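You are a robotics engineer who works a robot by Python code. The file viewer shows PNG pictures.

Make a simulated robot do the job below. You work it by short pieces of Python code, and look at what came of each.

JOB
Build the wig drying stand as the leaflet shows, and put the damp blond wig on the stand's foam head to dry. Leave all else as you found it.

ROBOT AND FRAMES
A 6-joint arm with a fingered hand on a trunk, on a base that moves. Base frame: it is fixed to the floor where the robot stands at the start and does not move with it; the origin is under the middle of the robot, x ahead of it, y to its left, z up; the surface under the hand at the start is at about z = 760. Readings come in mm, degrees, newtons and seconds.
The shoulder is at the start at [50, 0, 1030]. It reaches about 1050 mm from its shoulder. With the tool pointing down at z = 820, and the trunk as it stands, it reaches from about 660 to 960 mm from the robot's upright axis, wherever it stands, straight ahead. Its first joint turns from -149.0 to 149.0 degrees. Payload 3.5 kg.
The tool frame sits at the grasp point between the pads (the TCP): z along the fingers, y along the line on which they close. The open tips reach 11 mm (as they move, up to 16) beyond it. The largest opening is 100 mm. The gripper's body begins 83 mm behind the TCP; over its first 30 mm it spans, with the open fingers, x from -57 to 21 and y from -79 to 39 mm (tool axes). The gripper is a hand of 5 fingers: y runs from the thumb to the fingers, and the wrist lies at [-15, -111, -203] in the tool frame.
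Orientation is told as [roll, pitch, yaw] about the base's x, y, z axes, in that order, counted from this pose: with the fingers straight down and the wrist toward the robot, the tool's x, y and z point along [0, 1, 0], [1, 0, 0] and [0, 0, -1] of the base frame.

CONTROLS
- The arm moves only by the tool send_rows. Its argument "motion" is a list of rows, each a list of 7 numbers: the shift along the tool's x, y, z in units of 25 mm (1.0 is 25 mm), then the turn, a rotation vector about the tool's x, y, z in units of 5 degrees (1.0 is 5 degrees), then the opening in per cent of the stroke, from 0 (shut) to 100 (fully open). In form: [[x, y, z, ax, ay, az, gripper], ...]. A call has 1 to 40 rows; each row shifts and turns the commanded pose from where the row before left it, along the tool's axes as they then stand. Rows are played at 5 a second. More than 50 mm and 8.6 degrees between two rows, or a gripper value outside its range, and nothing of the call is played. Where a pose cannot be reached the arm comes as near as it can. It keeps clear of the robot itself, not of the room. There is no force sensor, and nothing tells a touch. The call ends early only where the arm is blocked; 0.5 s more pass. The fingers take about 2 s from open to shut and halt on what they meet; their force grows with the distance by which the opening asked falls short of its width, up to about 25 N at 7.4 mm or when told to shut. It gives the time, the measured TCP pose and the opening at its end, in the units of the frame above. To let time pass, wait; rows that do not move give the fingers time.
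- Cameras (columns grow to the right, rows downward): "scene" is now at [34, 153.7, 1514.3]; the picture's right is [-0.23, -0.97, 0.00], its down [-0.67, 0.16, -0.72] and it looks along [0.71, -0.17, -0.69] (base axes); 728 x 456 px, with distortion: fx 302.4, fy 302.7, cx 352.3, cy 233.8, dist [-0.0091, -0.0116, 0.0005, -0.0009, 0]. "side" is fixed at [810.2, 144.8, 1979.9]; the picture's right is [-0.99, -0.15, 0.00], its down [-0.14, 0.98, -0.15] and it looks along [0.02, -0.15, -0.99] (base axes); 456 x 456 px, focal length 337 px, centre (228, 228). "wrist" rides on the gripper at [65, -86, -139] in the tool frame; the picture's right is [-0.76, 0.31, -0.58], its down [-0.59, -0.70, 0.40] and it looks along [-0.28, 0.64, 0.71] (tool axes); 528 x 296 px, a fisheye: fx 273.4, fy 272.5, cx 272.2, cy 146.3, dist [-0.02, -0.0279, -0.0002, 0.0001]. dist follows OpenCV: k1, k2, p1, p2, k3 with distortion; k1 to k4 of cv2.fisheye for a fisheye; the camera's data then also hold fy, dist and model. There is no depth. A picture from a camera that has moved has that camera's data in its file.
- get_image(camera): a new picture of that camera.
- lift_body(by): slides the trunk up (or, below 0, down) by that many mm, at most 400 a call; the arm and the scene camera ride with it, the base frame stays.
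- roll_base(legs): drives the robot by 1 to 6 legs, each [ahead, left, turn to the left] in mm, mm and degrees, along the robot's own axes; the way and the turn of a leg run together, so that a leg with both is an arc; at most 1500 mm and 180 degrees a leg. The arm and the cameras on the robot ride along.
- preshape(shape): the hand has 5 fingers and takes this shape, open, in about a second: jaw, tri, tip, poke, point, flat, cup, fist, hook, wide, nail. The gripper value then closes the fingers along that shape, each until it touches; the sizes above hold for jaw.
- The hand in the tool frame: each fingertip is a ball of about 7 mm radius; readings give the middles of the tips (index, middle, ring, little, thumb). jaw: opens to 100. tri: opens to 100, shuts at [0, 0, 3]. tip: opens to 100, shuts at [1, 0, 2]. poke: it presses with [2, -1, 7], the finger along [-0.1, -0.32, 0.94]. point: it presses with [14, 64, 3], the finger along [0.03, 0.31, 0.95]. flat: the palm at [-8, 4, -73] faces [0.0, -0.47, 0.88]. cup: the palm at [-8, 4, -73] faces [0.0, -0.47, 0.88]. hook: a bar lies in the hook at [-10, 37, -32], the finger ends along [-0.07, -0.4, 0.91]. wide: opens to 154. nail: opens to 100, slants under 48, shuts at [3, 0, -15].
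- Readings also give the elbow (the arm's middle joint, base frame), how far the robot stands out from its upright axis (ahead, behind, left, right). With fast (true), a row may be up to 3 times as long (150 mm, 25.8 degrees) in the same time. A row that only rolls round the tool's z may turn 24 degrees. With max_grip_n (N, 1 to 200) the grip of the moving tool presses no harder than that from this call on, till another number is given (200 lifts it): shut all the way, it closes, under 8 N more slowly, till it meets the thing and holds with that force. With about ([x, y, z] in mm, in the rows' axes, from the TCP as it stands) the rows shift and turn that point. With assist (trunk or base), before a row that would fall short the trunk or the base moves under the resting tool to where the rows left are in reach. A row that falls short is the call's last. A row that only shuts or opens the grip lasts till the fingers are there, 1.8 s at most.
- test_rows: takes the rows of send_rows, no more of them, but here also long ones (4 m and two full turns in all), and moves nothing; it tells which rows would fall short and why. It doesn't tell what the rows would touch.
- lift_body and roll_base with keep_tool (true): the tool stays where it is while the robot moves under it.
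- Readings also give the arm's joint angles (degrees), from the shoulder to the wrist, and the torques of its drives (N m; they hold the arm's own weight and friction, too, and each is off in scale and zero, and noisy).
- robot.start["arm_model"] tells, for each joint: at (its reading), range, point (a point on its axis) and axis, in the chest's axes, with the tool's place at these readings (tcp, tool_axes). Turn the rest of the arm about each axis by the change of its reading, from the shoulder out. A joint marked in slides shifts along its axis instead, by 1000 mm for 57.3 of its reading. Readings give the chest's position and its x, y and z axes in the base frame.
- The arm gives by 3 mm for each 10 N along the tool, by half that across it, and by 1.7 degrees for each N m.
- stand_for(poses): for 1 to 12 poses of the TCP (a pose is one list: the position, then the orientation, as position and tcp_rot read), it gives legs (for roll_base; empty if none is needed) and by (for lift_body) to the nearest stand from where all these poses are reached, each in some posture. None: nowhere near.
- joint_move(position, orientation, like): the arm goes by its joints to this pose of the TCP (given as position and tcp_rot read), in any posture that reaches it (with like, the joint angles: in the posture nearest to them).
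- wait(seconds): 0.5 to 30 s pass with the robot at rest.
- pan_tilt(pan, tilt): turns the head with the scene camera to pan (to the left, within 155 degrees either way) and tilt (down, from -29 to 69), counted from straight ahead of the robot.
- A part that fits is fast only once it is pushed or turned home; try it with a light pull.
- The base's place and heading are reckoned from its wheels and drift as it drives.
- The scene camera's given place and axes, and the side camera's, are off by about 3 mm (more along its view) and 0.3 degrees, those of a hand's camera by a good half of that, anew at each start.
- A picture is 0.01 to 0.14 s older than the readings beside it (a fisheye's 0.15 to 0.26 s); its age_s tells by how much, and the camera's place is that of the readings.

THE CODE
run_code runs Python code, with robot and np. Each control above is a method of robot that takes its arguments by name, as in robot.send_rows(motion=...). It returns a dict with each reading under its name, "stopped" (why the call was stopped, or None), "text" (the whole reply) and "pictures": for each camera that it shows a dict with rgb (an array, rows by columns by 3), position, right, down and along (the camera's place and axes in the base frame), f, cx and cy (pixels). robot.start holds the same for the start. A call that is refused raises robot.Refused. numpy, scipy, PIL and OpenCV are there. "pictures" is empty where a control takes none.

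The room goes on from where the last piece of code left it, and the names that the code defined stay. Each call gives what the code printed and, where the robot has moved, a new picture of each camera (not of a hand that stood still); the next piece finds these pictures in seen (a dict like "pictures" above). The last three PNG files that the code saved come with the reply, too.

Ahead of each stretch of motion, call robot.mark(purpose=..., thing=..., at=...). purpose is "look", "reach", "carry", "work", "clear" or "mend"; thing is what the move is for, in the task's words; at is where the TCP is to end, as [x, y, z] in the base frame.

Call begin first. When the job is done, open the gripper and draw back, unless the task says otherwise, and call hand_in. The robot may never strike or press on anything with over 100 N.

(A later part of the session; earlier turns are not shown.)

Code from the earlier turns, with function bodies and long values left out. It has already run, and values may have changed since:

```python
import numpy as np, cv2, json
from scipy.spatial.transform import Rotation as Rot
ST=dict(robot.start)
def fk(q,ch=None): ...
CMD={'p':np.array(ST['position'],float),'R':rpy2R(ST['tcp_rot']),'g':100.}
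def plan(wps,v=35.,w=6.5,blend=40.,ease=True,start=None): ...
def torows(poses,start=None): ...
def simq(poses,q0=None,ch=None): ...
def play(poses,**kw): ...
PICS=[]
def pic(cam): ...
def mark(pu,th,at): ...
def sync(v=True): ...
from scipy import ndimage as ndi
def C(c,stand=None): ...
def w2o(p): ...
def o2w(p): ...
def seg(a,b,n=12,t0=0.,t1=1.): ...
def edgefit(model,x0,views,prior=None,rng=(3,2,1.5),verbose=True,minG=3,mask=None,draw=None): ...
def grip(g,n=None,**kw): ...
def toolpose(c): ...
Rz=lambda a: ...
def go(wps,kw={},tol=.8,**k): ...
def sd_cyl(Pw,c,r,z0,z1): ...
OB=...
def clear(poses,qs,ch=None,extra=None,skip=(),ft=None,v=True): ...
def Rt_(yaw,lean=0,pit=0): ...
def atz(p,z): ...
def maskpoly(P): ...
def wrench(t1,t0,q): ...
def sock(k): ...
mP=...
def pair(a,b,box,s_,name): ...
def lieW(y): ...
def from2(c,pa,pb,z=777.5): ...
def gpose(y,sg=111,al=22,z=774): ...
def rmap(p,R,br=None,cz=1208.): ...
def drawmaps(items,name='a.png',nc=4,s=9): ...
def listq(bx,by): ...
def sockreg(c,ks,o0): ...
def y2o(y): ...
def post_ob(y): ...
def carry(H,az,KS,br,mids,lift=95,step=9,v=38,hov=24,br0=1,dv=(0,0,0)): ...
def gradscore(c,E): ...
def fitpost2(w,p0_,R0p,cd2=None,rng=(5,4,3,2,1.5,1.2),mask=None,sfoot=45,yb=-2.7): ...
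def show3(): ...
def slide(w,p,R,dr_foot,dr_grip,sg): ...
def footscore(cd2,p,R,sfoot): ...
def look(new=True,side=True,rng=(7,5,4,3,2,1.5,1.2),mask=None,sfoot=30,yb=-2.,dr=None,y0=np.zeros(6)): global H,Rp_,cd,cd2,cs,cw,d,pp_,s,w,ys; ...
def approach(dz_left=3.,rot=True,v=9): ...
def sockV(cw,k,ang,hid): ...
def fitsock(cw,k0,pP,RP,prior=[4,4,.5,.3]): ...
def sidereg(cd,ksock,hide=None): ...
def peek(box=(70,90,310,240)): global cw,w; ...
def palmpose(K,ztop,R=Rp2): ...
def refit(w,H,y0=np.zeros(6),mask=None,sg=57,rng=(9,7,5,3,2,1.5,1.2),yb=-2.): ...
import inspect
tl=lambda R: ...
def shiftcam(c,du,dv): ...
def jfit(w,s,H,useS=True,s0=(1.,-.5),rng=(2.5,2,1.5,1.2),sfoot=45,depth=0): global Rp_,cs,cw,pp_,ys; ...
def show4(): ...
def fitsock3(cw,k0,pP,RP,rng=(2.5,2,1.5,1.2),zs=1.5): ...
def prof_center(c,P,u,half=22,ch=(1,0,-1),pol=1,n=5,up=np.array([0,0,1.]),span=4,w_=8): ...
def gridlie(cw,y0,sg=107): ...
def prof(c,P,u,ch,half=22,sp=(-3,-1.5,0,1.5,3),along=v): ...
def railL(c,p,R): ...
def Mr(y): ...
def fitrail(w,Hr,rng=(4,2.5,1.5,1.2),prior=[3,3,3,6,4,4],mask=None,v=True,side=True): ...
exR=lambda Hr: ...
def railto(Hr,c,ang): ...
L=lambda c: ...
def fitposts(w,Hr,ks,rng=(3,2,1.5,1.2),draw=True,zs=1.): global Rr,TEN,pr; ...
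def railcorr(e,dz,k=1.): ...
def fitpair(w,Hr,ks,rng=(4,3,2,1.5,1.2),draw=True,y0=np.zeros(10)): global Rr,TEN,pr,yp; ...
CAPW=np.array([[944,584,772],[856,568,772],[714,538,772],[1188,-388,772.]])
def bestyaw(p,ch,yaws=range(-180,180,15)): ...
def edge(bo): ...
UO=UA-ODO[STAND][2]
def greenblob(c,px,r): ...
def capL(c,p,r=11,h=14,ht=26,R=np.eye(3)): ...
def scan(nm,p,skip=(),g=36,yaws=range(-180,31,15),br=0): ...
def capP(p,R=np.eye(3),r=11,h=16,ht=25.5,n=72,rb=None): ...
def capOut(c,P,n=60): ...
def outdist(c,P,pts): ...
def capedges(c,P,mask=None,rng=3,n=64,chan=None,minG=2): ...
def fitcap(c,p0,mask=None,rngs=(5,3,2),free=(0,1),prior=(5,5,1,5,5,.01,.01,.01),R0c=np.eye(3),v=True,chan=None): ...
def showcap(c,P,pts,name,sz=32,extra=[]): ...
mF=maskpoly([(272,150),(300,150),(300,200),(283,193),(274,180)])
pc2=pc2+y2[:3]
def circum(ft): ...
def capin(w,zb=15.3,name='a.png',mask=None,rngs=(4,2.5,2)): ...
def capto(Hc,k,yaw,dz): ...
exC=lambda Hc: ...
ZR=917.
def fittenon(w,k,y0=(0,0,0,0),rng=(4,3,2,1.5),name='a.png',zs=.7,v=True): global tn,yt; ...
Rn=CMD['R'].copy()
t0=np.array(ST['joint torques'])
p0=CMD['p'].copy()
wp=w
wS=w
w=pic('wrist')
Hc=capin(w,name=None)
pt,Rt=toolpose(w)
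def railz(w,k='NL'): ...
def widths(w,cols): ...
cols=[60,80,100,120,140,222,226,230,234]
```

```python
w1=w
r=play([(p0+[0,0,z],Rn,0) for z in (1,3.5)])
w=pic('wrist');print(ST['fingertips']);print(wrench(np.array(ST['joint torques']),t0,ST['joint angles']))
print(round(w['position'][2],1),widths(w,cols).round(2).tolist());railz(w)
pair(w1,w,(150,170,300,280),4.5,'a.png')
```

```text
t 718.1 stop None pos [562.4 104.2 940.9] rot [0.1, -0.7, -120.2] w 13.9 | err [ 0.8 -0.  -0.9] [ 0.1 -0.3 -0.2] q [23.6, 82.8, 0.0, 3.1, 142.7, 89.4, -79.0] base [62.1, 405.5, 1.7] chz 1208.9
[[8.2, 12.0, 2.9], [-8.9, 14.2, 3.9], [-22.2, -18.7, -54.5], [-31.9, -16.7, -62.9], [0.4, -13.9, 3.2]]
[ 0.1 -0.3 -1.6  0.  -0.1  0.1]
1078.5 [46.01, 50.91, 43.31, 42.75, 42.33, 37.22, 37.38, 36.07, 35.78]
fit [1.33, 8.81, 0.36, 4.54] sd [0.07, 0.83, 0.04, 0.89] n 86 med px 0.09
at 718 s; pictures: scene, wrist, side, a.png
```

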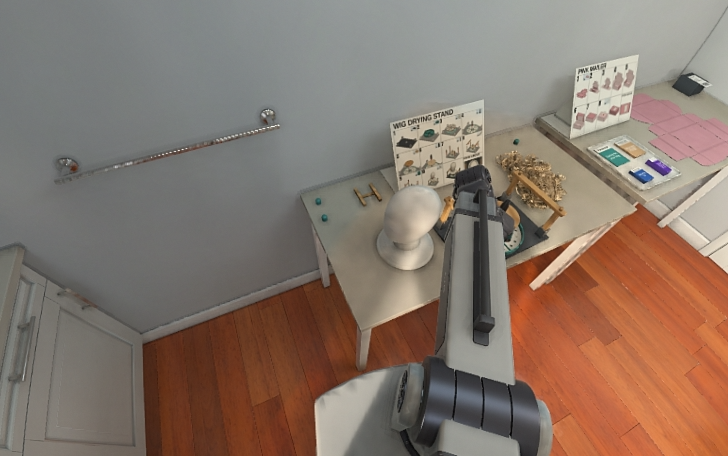

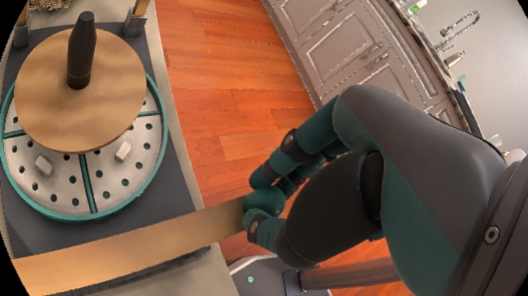

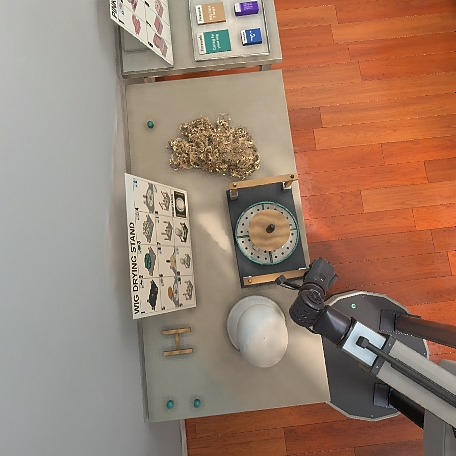

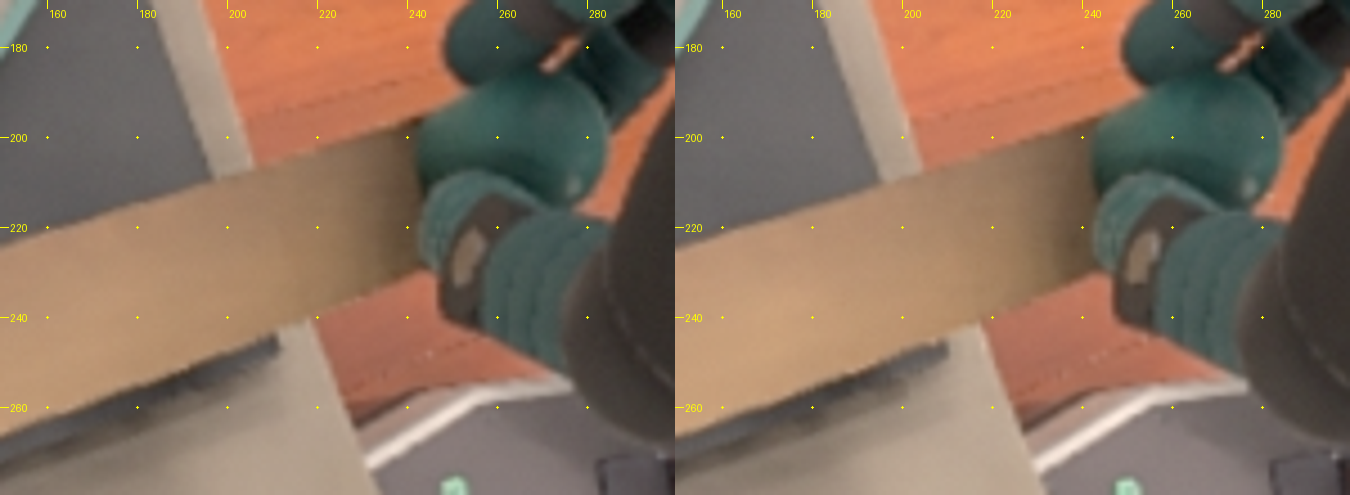

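```python
r=play([(p0+[0,0,z],Rn,0) for z in (0,-4,-7.5,-10)],max_grip_n=16)
print(wrench(np.array(ST['joint torques']),t0,ST['joint angles']));w=pic('wrist');railz(w)
mark('clear','cap',CMD['p']+[0,0,60])
r=play([(p0+[0,0,-6.5],Rn,0)]);r=grip(36)
w=pic('wrist');cw=C(w);railz(w)
y_,P,pts=fitcap(cw,atz(tn,ZR),mF,prior=(2,2,3,.01,.01,.01,.01,.01));showcap(cw,P,pts,'a.png');print(tn)
```

```text
t 719.3 stop None pos [560.7 102.3 931.1] rot [0.1, -0.8, -120.2] w 14.0 | err [-0.9 -1.9  2.8] [-0.  -0.2 -0.2] q [23.7, 81.7, 0.0, 3.2, 142.5, 88.5, -78.4] base [62.1, 405.5, 1.7] chz 1208.5
[ 1.1 -0.1  9.4  0.1  0.2 -0.1]
fit [0.09, 1.4, 0.47, 1.98] sd [0.07, 0.78, 0.04, 0.81] n 85 med px 0.09
t 719.8 stop None pos [561.6 102.7 931. ] rot [0.0, -0.7, -120.2] w 13.9 | err [-0.  -1.5 -0.8] [ 0.1 -0.2 -0.2] q [23.6, 81.9, 0.0, 3.2, 142.6, 88.7, -78.4] base [62.1, 405.5, 1.7] chz 1208.1
t 721.5 stop None pos [562.8 104.5 931.2] rot [0.1, -0.7, -120.2] w 37.2 | err [ 1.2  0.3 -0.6] [ 0.1 -0.3 -0.2] q [23.6, 81.8, 0.0, 3.2, 142.6, 88.6, -78.4] base [62.1, 405.5, 1.7] chz 1208.1
tips [[9.3, 24.9, 4.9], [-9.9, 25.7, 3.4], [-23.9, -17.7, -40.6], [-31.9, -16.2, -48.2], [-0.9, -25.7, 2.0]]
fit [0.49, 0.09, 0.33, 1.71] sd [0.08, 0.85, 0.04, 0.89] n 83 med px 0.10
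cap [-2.3 -0.7  1.1 -0.   0.   0.  -0.  -0. ] 57 med px 0.24
[563.5 105.3 917. ]
at 722 s; pictures: scene, wrist, side, a.png
```

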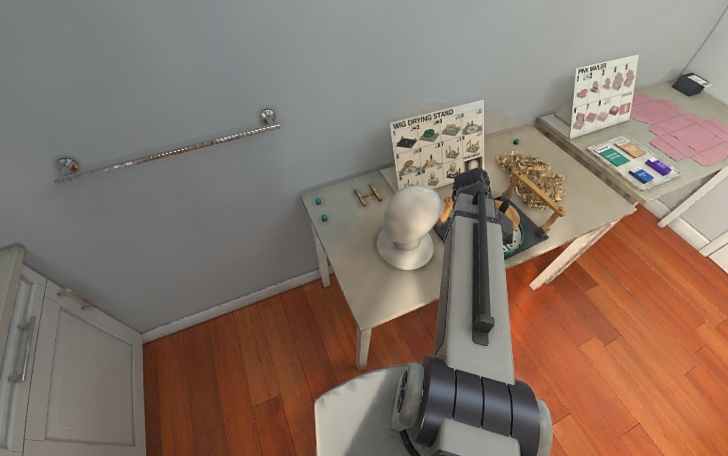

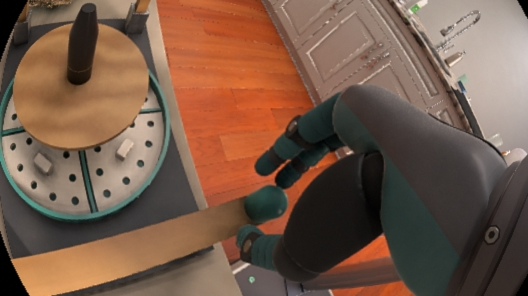

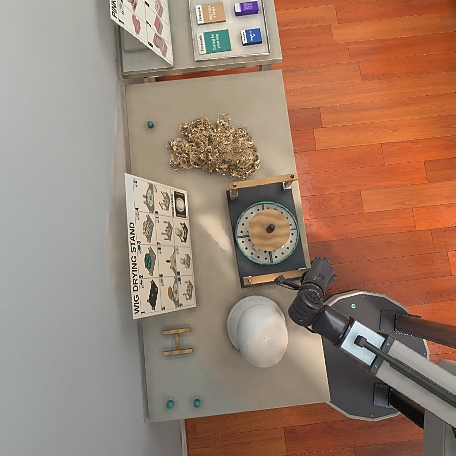

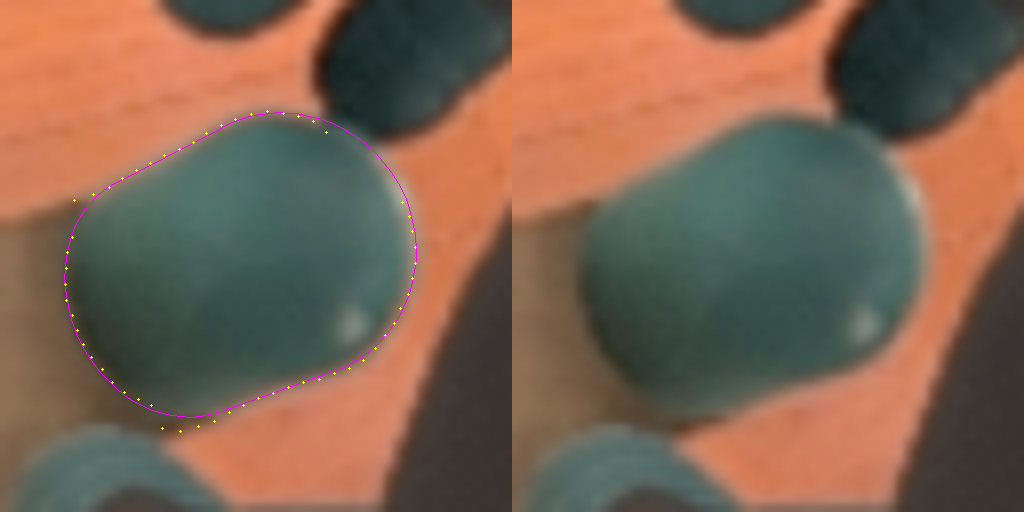

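```python
sync()
kw_=o2w(atz(tn,917)[None])[0];OB['capNL']=(lambda c:(lambda X:sd_cyl(X,c,11,915,943)))(kw_)
Rg=Rt_(-66);pg=atz(pc2,777)-Rg[:,1]*.3
p0,R0_=CMD['p'].copy(),CMD['R'].copy()
ps=plan([(p0+[0,0,50],R0_,36),([625,215,1068],Rt_(-110),36),([735,420,1072],Rt_(-84),36),(atz(pg,905)+[-6,-12,0],Rg,36),(pg+[0,0,26],Rg,36),(pg,Rg,34)],v=46,w=6,blend=55)
qs,e=simq(ps);b=clear(ps,qs);tx=robot.test_rows(motion=torows(ps[:40]))['text'][:60];print(len(ps),tx)
if 'every row' in tx and b['head'][0]>25:
    mark('reach','cap',pg);r=play(ps)
    w=pic('wrist');cw=C(w);print(ST['fingertips'])
    y_,P,pts=fitcap(cw,pc2,mF,prior=(5,5,.01,.01,.01,.01,.01,.01));showcap(cw,P,pts,'a.png');pcx=pc2+y_[:3];print(Rg.T@(pcx-toolpose(w)[0]))
```

```text
cmd [561.4 103.6 931.8] [  -0.1   -0.9 -120. ] shift [-0.2 -0.7 -0.1] meas-cmd [ 1.4  0.9 -0.6] [ 0.1 -0.3 -0.2]
clear {'table': (6, 19, 11), 'head': (31, 6, 11), 'postNL': (21, 0, 11), 'cap2': (5, 19, 11), 'railL': (23, 0, 11), 'capNL': (6, 0, 11)}
20 every row is in reach
fingertips at the last pose, as now be
t 726.5 stop None pos [834.  603.5 773.9] rot [-0.1, 0.0, -66.0] w 35.2 | err [ 3.5  0.6 -3.1] [-0.   0.1 -0. ] q [-22.0, 72.2, 0.0, 15.9, 141.6, 75.7, -79.3] base [62.1, 405.5, 1.7] chz 1208.4
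[[9.3, 23.5, 4.5], [-8.9, 23.8, 4.6], [-23.9, -17.7, -40.6], [-31.9, -16.2, -48.2], [-0.1, -25.3, 1.8]]
cap [ 0.7  0.2  0.   0.  -0.  -0.6  0.   0. ] 57 med px 0.38
[-1.9 -1.4 11.6]
at 727 s; pictures: scene, wrist, side, a.png
```

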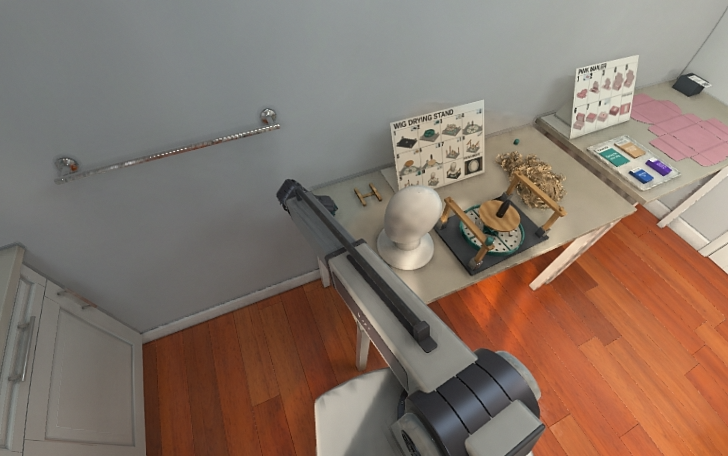

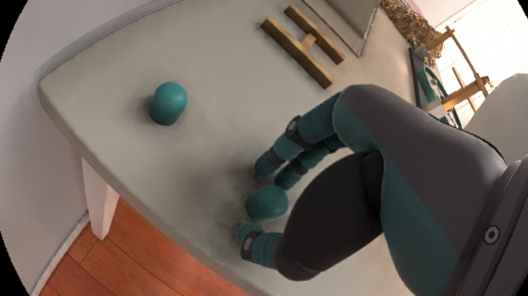

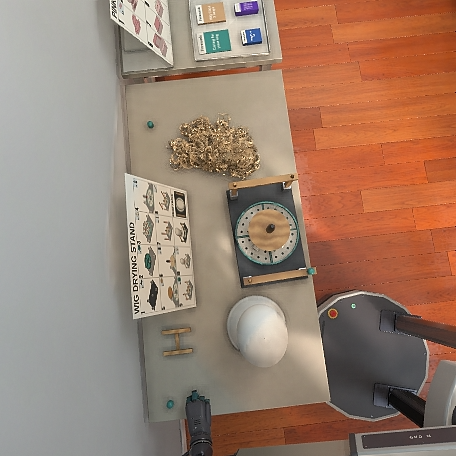

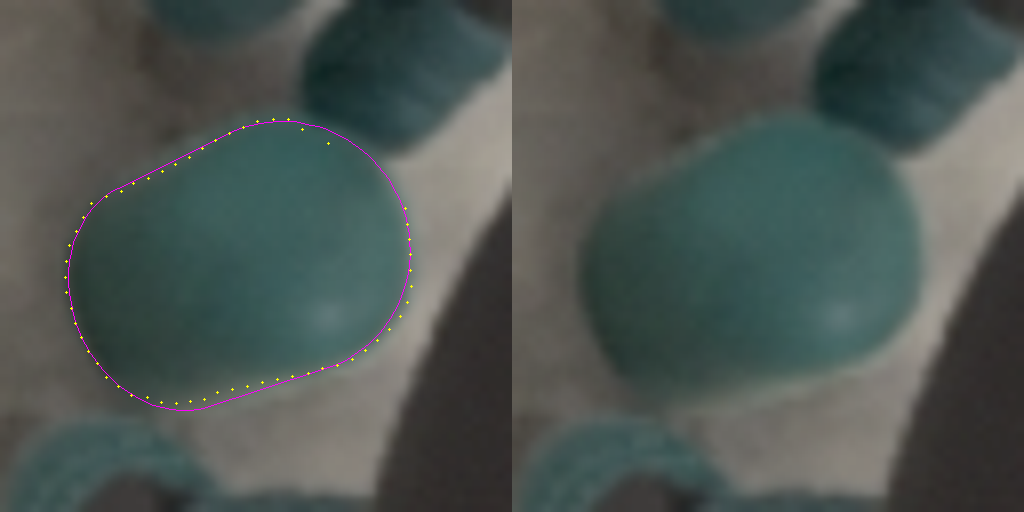

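```python
pc1=w2o(atz(CAPW[0],761.4));y1,P,pts=fitcap(cw,pc1,None,rngs=(8,5,3,2),prior=(5,5,.01,.01,.01,.01,.01,.01));showcap(cw,P,pts,'b.png');pc1=pc1+y1[:3];print(pc1)
pg=atz(pcx,778)-Rg[:,1]*.3+[-1,0,0]
r=play([(pg,Rg,30)],max_grip_n=12)
r=grip(0,12);zb=ST['position'][2]-761.6
mark('carry','cap',atz(sock('FL'),933))
r=play([(pg+[0,0,z],Rg,0) for z in (5,14,30,52)])
w=pic('wrist');print(ST['fingertips'],zb);Hc=capin(w,zb=zb);OB.pop('cap2',None)
```

```text
cap [-0.8 -0.7 -0.  -0.  -0.  -0.2 -0.  -0. ] 64 med px 0.19
[917.7 623.  761.4]
t 727.8 stop None pos [831.6 602.8 775.9] rot [-0.1, 0.0, -66.0] w 30.3 | err [ 1.5 -0.3 -2.1] [-0.   0.1 -0. ] q [-22.0, 72.3, 0.0, 15.8, 141.7, 75.8, -79.3] base [62.1, 405.5, 1.7] chz 1208.4
t 728.9 stop None pos [831.7 603.  776. ] rot [-0.1, 0.0, -66.0] w 17.3 | err [ 1.6 -0.1 -2. ] [-0.   0.1 -0. ] q [-22.0, 72.3, 0.0, 15.8, 141.7, 75.8, -79.3] base [62.1, 405.5, 1.7] chz 1208.4
tips [[9.3, 13.3, 3.2], [-9.2, 15.6, 3.3], [-23.9, -17.7, -40.6], [-31.9, -16.2, -48.2], [-0.3, -18.4, 2.9]]
t 730.2 stop None pos [832.  603.3 830.1] rot [-0.1, 0.0, -66.0] w 14.3 | err [1.9 0.2 0.1] [-0.   0.1 -0. ] q [-22.0, 76.2, 0.0, 15.0, 142.2, 78.9, -81.8] base [62.1, 405.5, 1.7] chz 1208.4
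[[8.8, 11.8, 3.3], [-8.8, 13.3, 4.0], [-22.6, -20.0, -53.5], [-32.2, -17.2, -62.2], [1.0, -16.0, 2.3]] 14.399999999999977
cap [ 0.6  0.9 -0.3  1.4 -1.2 -0.   0.  -0. ] 24 med px 0.05
circ [-1.1 -0.4] 15.7 H [-0.2 -1.  14.7] axis [-0.029, 0.015, -0.999]
at 730 s; pictures: scene, wrist, side, b.png, a.png
```

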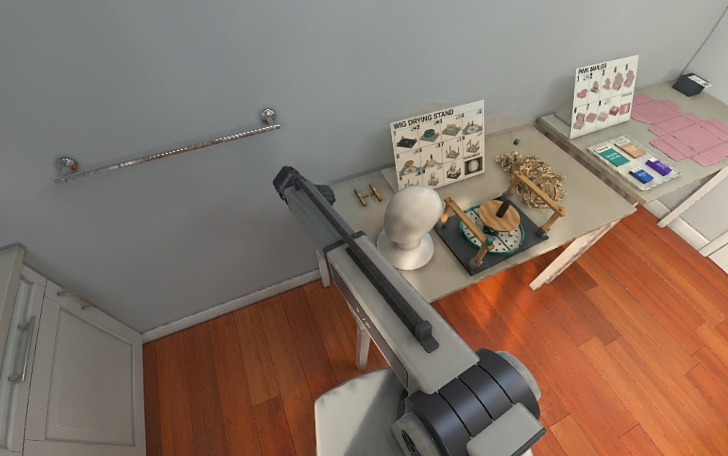

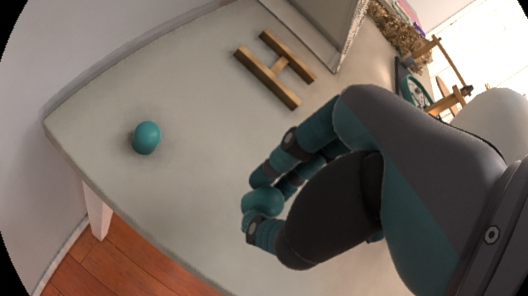

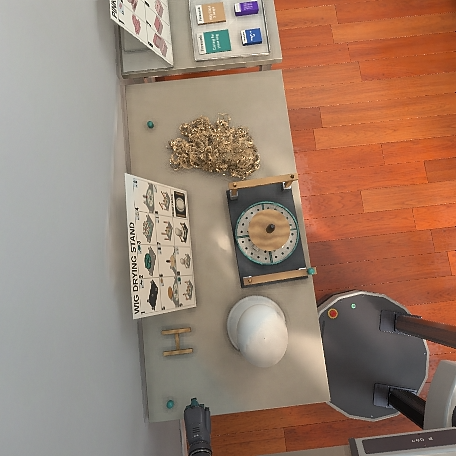

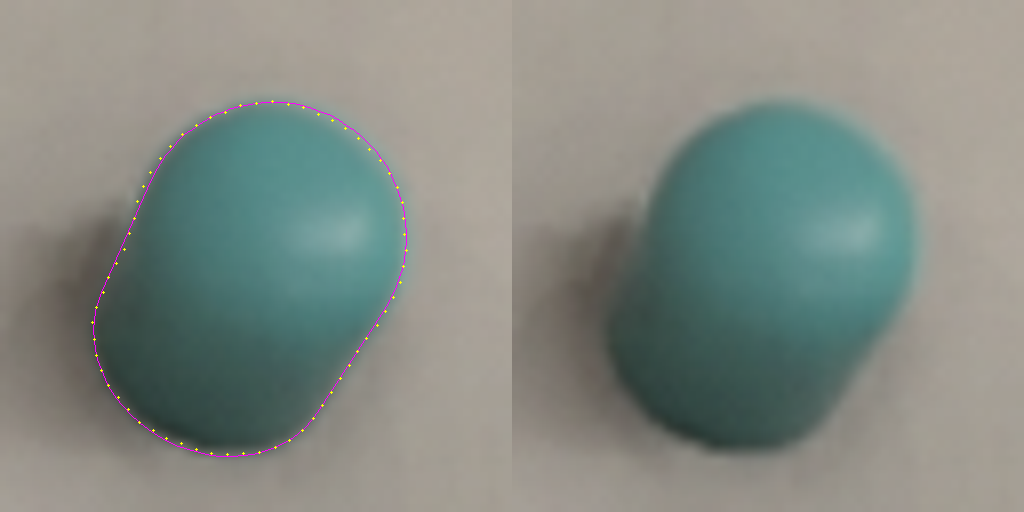

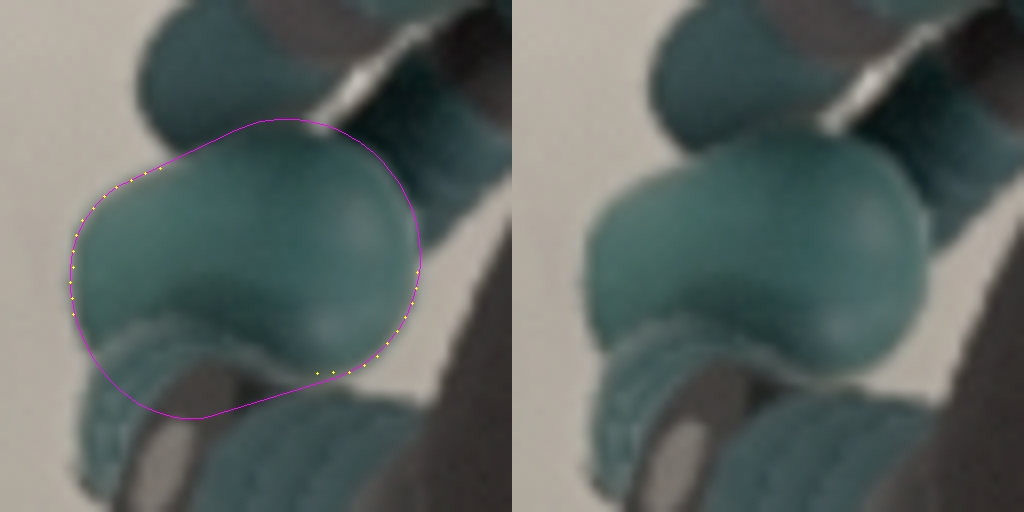

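```python
Hc=(Hc[0],np.diag([1,-1,-1.]))
pb,Rb=capto(Hc,sock('FL')+[2,-.5,0],-118,15);print(pb)
p0=CMD['p'].copy()
ps=plan([([822,520,960],Rt_(-78),0),([810,340,1030],Rt_(-102),0),(pb+[14,22,40],Rb,0),(pb,Rb,0)],v=44,w=6,blend=60)
qs,e=simq(ps);b=clear(ps,qs,extra=exC(Hc));tx=robot.test_rows(motion=torows(ps[:40]))['text'][:60];print(len(ps),tx,np.round(qs).min(0),np.round(qs).max(0))
if 'every row' in tx and b['head'][0]>25:
    r=play(ps)
    w=pic('wrist');cw=C(w);print(ST['fingertips']);Hc=capin(w,zb=14.6,name=None);e=fittenon(w,'FL',y0=(2,-.5,0,.3),rng=(6,4,3,2,1.5))
```

```text
[740.8 169.  958.2]
clear {'postFL': (12, 14, 37), 'railL': (23, 14, 37)}
15 every row is in reach
fingertips at the last pose, as now be [-22.  77.   0.  11. 142.  80. -83.] [ 13.  91.   0.  15. 145. 101. -74.]
t 734.3 stop None pos [741.2 168.3 959.7] rot [0.2, 0.0, -118.1] w 11.5 | err [ 0.4 -0.7  1.5] [-0.1 -0.2 -0.1] q [13.2, 86.1, 0.0, 11.5, 144.5, 96.6, -74.2] base [62.1, 405.5, 1.7] chz 1209.1
[[8.0, 11.0, 3.0], [-9.7, 13.0, 3.4], [-22.7, -20.4, -55.1], [-31.9, -17.1, -63.0], [1.0, -16.0, 2.3]]
cap [ 0.7  1.3 -0.8  5.7  1.2 -0.   0.  -0. ] 22 med px 0.13
circ [-2.3 -0.7] 15.6 H [-2.2 -2.2 15.4] axis [0.065, 0.078, -0.995]
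fit [1.8, -0.48, 0.67, 0.37] sd [0.44, 0.21, 0.87, 0.36] n 57 med px 0.13
cap-tenon [-0.1  0.3 13.7]
at 734 s; pictures: scene, wrist, side, a.png
```

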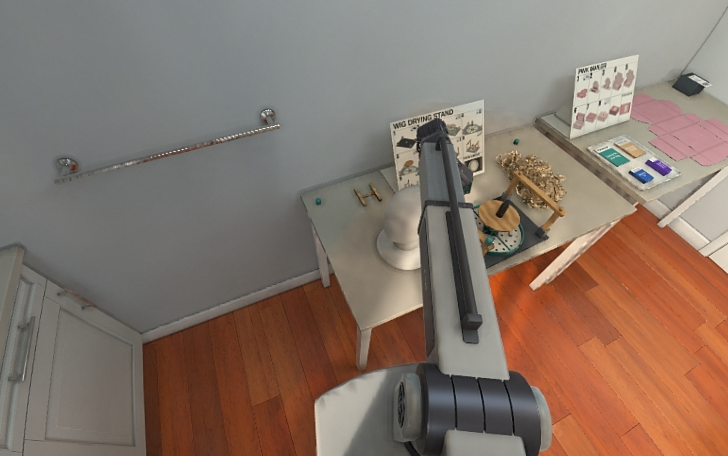

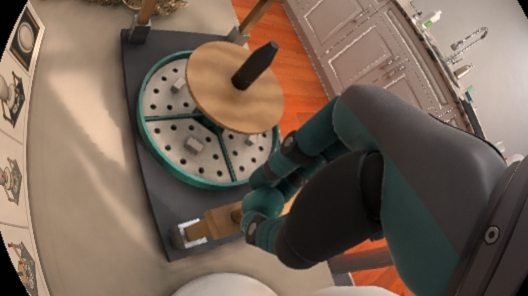

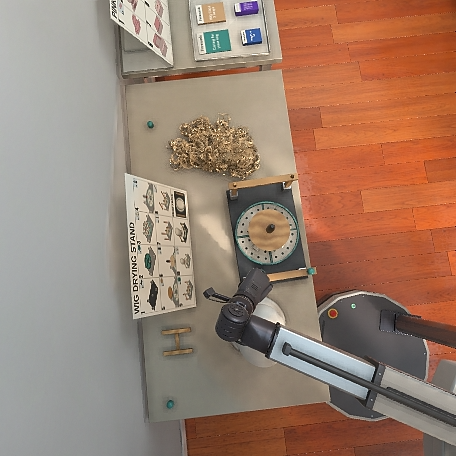

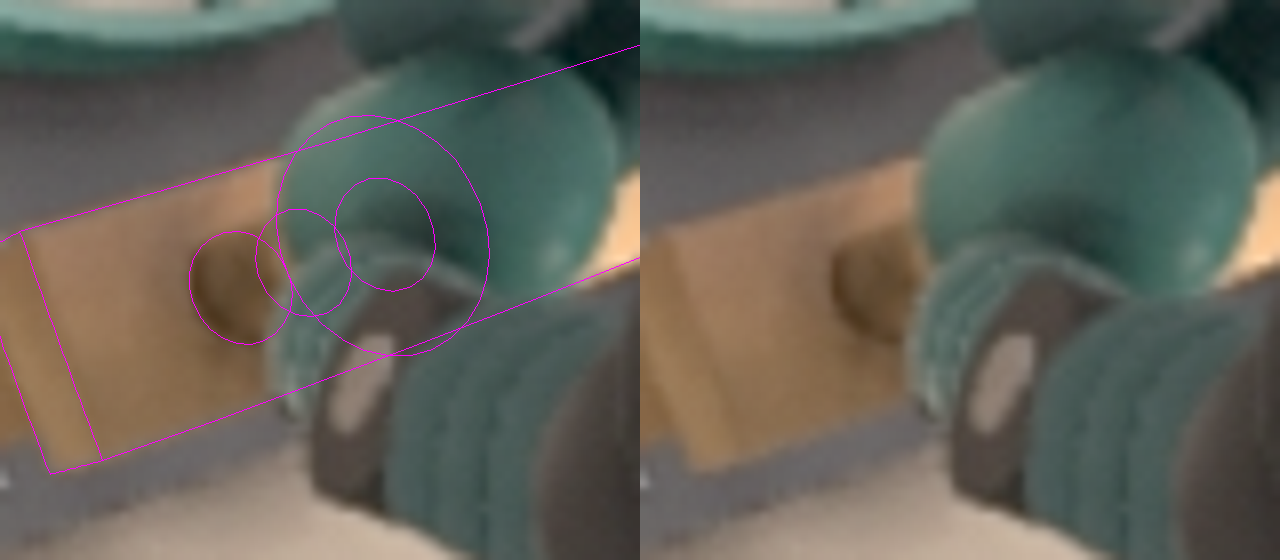

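```python
wq=[p_ for p_ in PICS if p_.get('cam')=='wrist'][-2]
pair(wq,w,(230,170,300,235),9,'a.png');Hc=capin(w,zb=14.6,name='b.png')
```

```text
cap [ 0.7  1.3 -0.8  5.7  1.2 -0.   0.  -0. ] 22 med px 0.13
circ [-2.3 -0.7] 15.6 H [-2.2 -2.2 15.4] axis [0.065, 0.078, -0.995]
at 734 s; pictures: a.png, b.png
```

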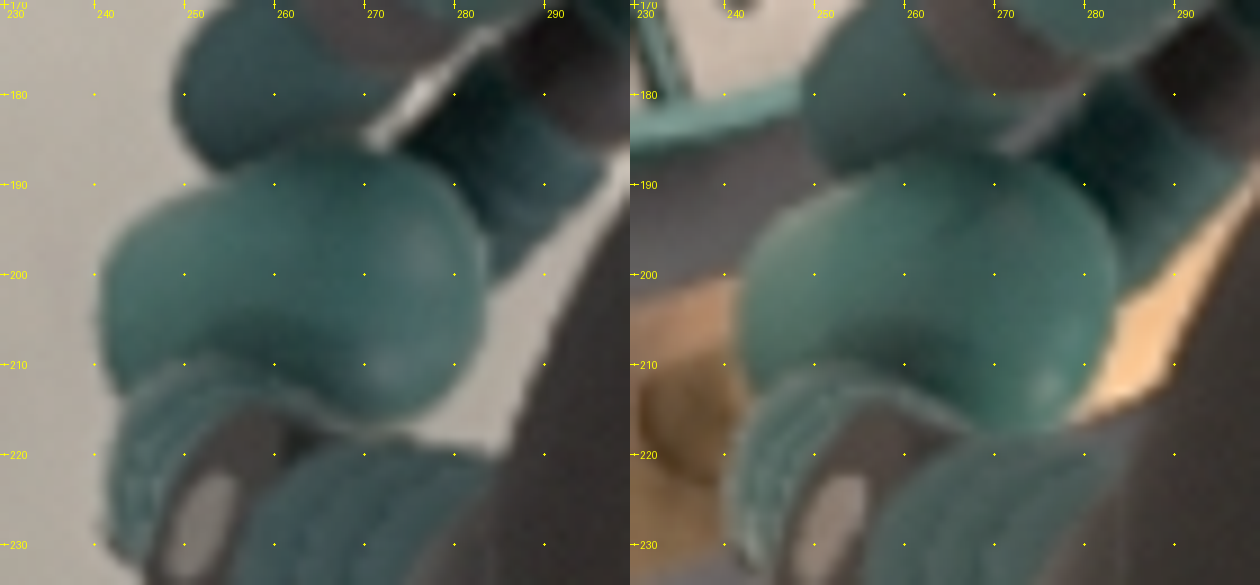

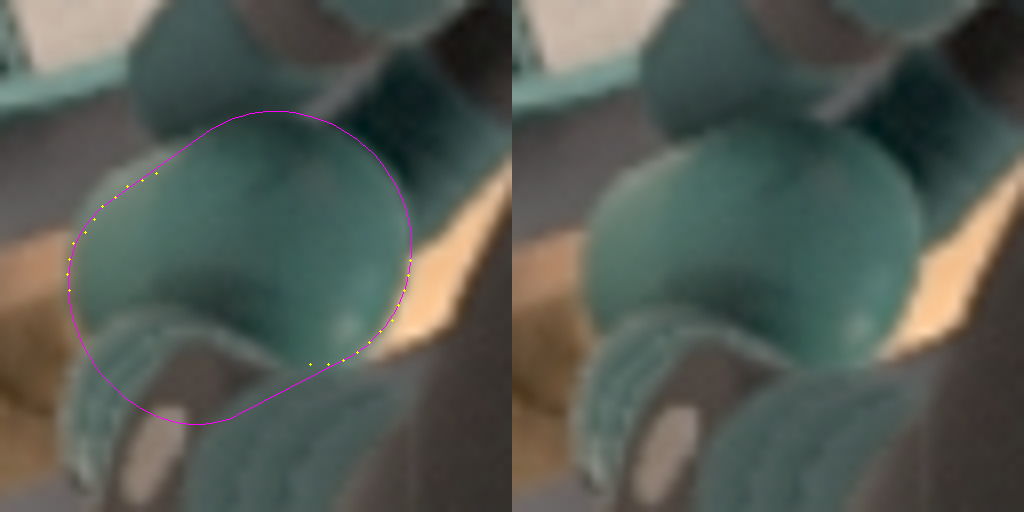

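```python
Hc=(np.array([-.4,-1.4,14.7]),np.diag([1,-1,-1.]));e=fittenon(w,'FL',y0=yt,name=None)
mark('work','cap',atz(tn,931))
err=np.array(ST['position'])-CMD['p'];pn=CMD['p']-[e[0],e[1],e[2]-4]+np.r_[err[:2]*.5,0]
r=go([(pn,CMD['R'],0)],v=5)
w=pic('wrist');print(ST['fingertips']);e=fittenon(w,'FL',y0=yt)
```

```text
fit [2.02, -0.37, 1.09, 0.4] sd [0.36, 0.17, 0.7, 0.37] n 55 med px 0.12
cap-tenon [ 0.9 -1.3 13.9]
t 735.7 stop None pos [741.6 169.8 946.6] rot [0.2, 0.0, -118.1] w 12.3 | err [ 1.5 -0.2 -1.7] [-0.1 -0.2 -0.1] q [13.0, 85.0, 0.0, 11.5, 144.6, 95.9, -73.4] base [62.1, 405.5, 1.7] chz 1209.1
[[8.0, 11.0, 3.0], [-9.7, 13.0, 3.4], [-22.7, -20.4, -55.1], [-31.9, -17.1, -63.0], [-0.9, -15.8, 2.4]]
fit [1.16, -2.38, -2.8, 0.23] sd [0.73, 0.37, 1.37, 0.43] n 31 med px 0.14
cap-tenon [1.9 2.1 4.8]
at 736 s; pictures: scene, wrist, side, a.png
```

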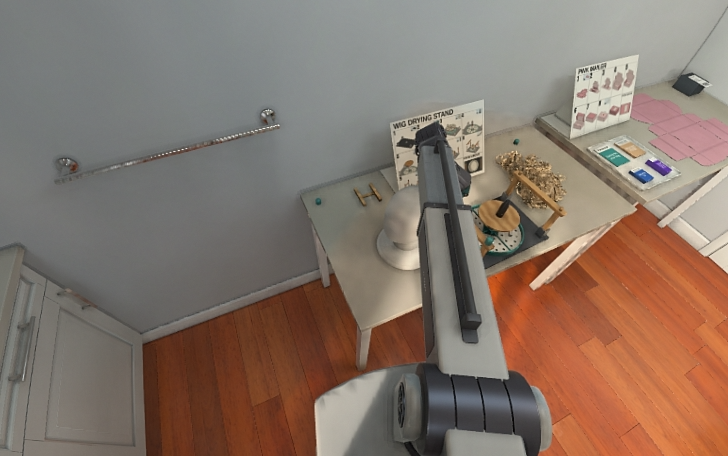

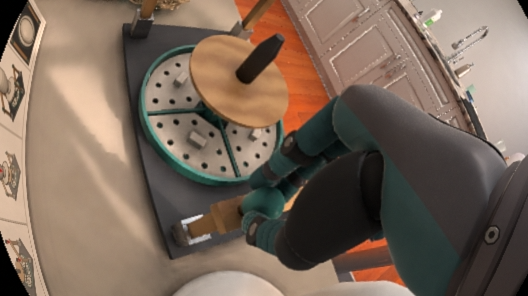

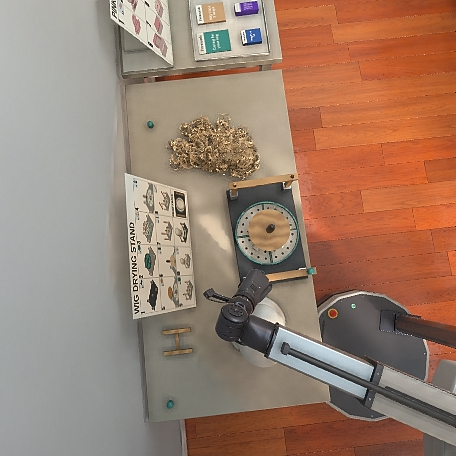

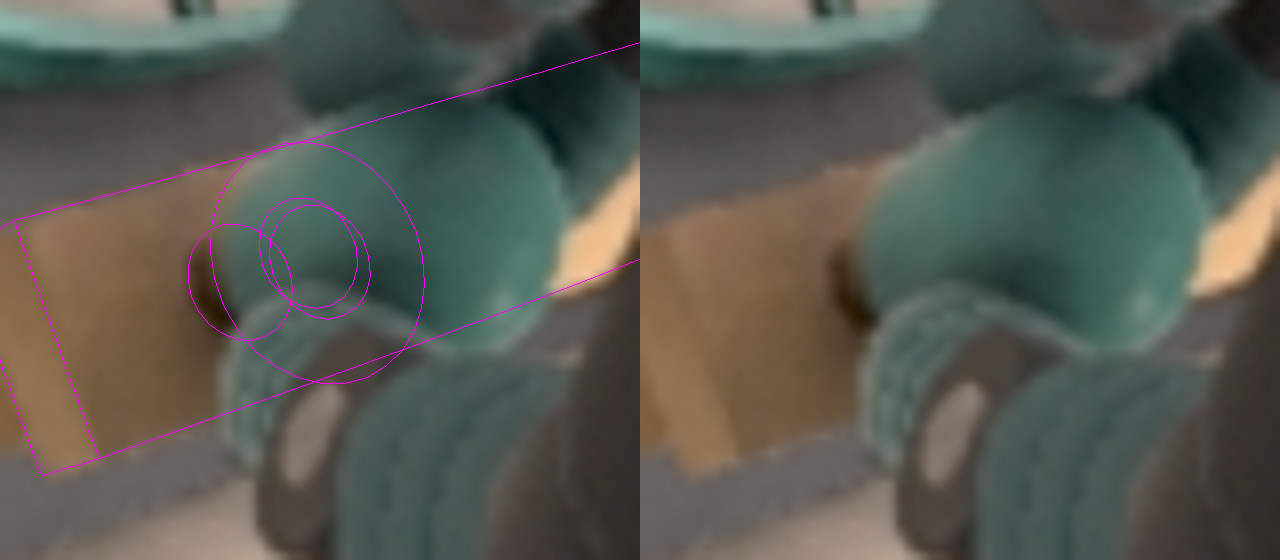

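```python
src=inspect.getsource(fittenon).replace("p=k0+y[:3];R=Rz(UO+y[3])","p=k0+[y[0],y[1],dzf];R=Rz(UO+y[3])").replace("tn=k0+y[:3]","tn=k0+[y[0],y[1],dzf]").replace("def fittenon(w,k,","def fitten2(w,k,dzf=0.,")
exec(src)
Hc=(np.array([-1.,-1.0,14.7]),np.diag([1,-1,-1.]))
for dzf in (-1,0,1):e=fitten2(w,'FL',dzf,y0=(2,-1,0,.4),name='a.png' if dzf==0 else None,rng=(2.5,2,1.5))
print(fk(np.array(ST['joint angles']))[0],ST['position'])
```

```text
fit [2.11, -1.86, 0.0, 0.3] sd [0.06, 0.11, 0.7, 0.44] n 34 med px 0.12
cap-tenon [0.3 1.5 3. ]
fit [2.64, -1.61, 0.0, 0.96] sd [0.06, 0.1, 0.7, 0.11] n 35 med px 0.16
cap-tenon [-0.3  1.2  2. ]
fit [3.19, -1.31, 0.0, 0.97] sd [0.06, 0.1, 0.7, 0.11] n 34 med px 0.18
cap-tenon [-0.8  0.9  1. ]
[741.7 169.4 946.5] [741.6, 169.8, 946.6]
at 736 s; pictures: a.png
```

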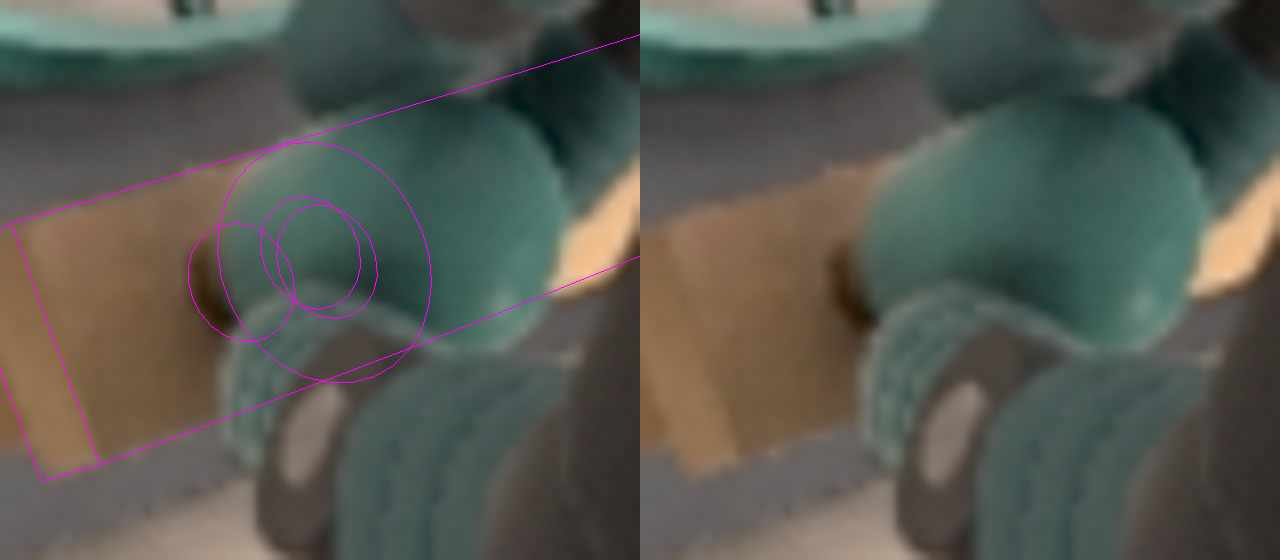

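```python
p0=CMD['p']+[-.2,-1.1,0];Rn=CMD['R'].copy()
r=play([(p0+[0,0,z],Rn,0) for z in (0,-2.5,-5,-7.5,-10.5)])
wp=w;w=pic('wrist');print(ST['fingertips']);pair(wp,w,(200,170,300,250),6.5,'a.png');t0=np.array(ST['joint torques'])
```

```text
t 737.2 stop None pos [738.8 169.3 934.8] rot [0.2, 0.0, -118.0] w 12.3 | err [-1.1  0.4 -3. ] [-0.1 -0.2 -0. ] q [13.1, 84.1, 0.0, 11.5, 144.6, 95.0, -72.9] base [62.1, 405.5, 1.7] chz 1209.0
[[8.0, 11.0, 3.0], [-9.7, 13.0, 3.4], [-22.7, -20.4, -55.1], [-31.9, -17.1, -63.0], [-1.2, -14.5, 3.8]]
at 737 s; pictures: scene, wrist, side, a.png
```

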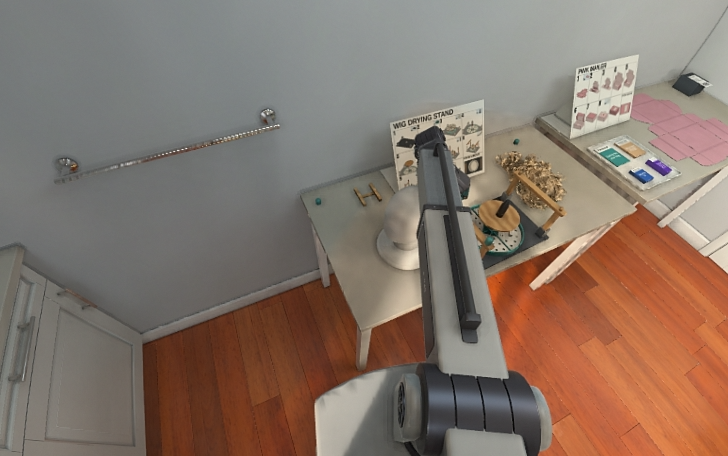

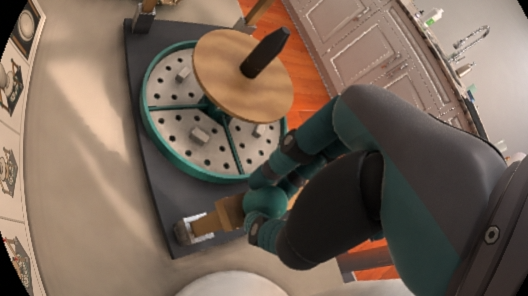

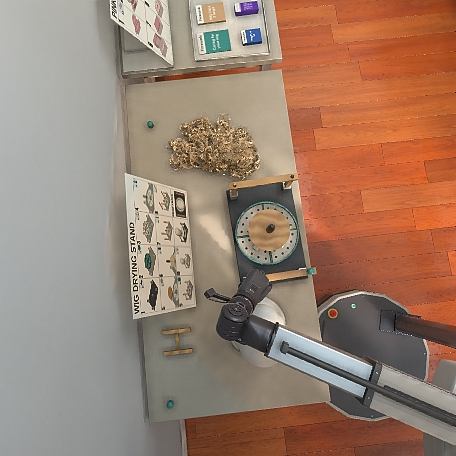

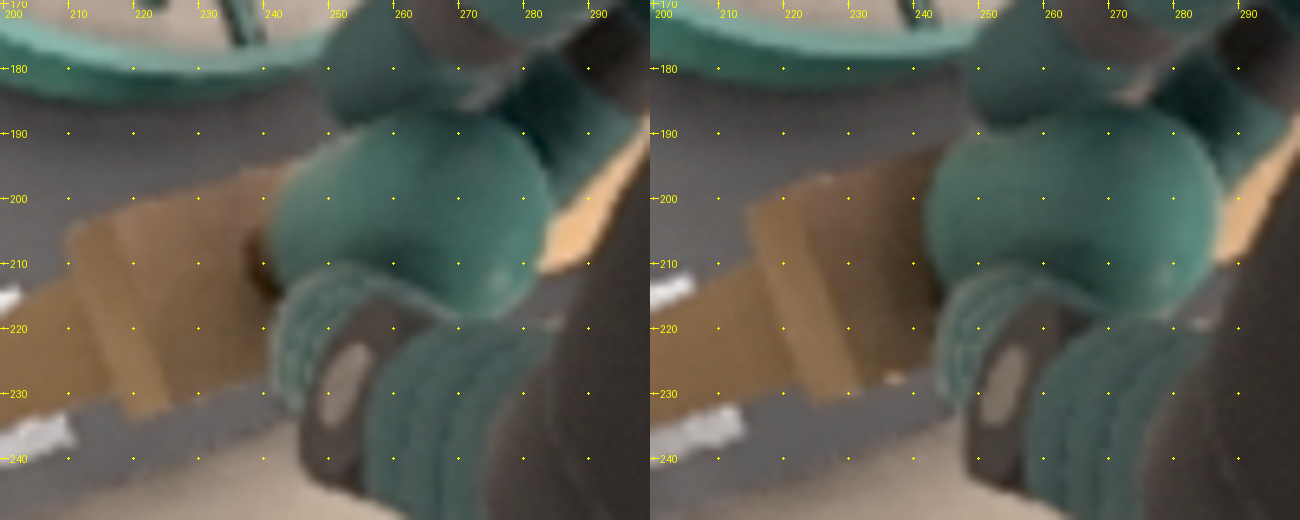

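```python
p0=CMD['p'].copy()
r=play([(atz(p0,z),Rn,0) for z in (936,933.5,931,928.5,926.5)],max_grip_n=20)
wS=pic('wrist');print(ST['fingertips'],wrench(np.array(ST['joint torques']),t0,ST['joint angles']))
r=play([(atz(p0,z),Rn,0) for z in (931,935,939)],max_grip_n=12)
w=pic('wrist');print(ST['fingertips'],wrench(np.array(ST['joint torques']),t0,ST['joint angles']))
pair(wS,w,(170,170,300,260),5,'a.png')
```

```text
t 738.7 stop None pos [739.9 168.8 928.5] rot [0.1, 0.0, -118.1] w 9.2 | err [-0.  -0.1  2. ] [-0.  -0.1 -0.1] q [13.2, 83.5, 0.0, 11.6, 144.7, 94.6, -72.7] base [62.1, 405.5, 1.7] chz 1209.2
[[9.4, 7.5, 2.1], [-5.5, 12.0, 3.0], [-22.7, -20.4, -55.1], [-31.9, -17.1, -63.0], [1.1, -15.1, 3.0]] [-1.3  0.4  7.8 -0.   0.2 -0.1]
t 739.8 stop None pos [741.5 169.1 937.2] rot [0.1, 0.0, -118.0] w 10.3 | err [ 1.6  0.2 -1.8] [-0.  -0.1  0. ] q [13.1, 84.2, 0.0, 11.6, 144.6, 95.2, -73.1] base [62.1, 405.5, 1.7] chz 1208.1
[[7.6, 9.2, 3.4], [-8.4, 12.0, 3.2], [-22.7, -20.4, -55.1], [-31.9, -17.1, -63.0], [0.3, -15.6, 2.5]] [-1.3 -0.2 -1.3  0.2  0.1 -0. ]
at 740 s; pictures: scene, wrist, side, a.png
```

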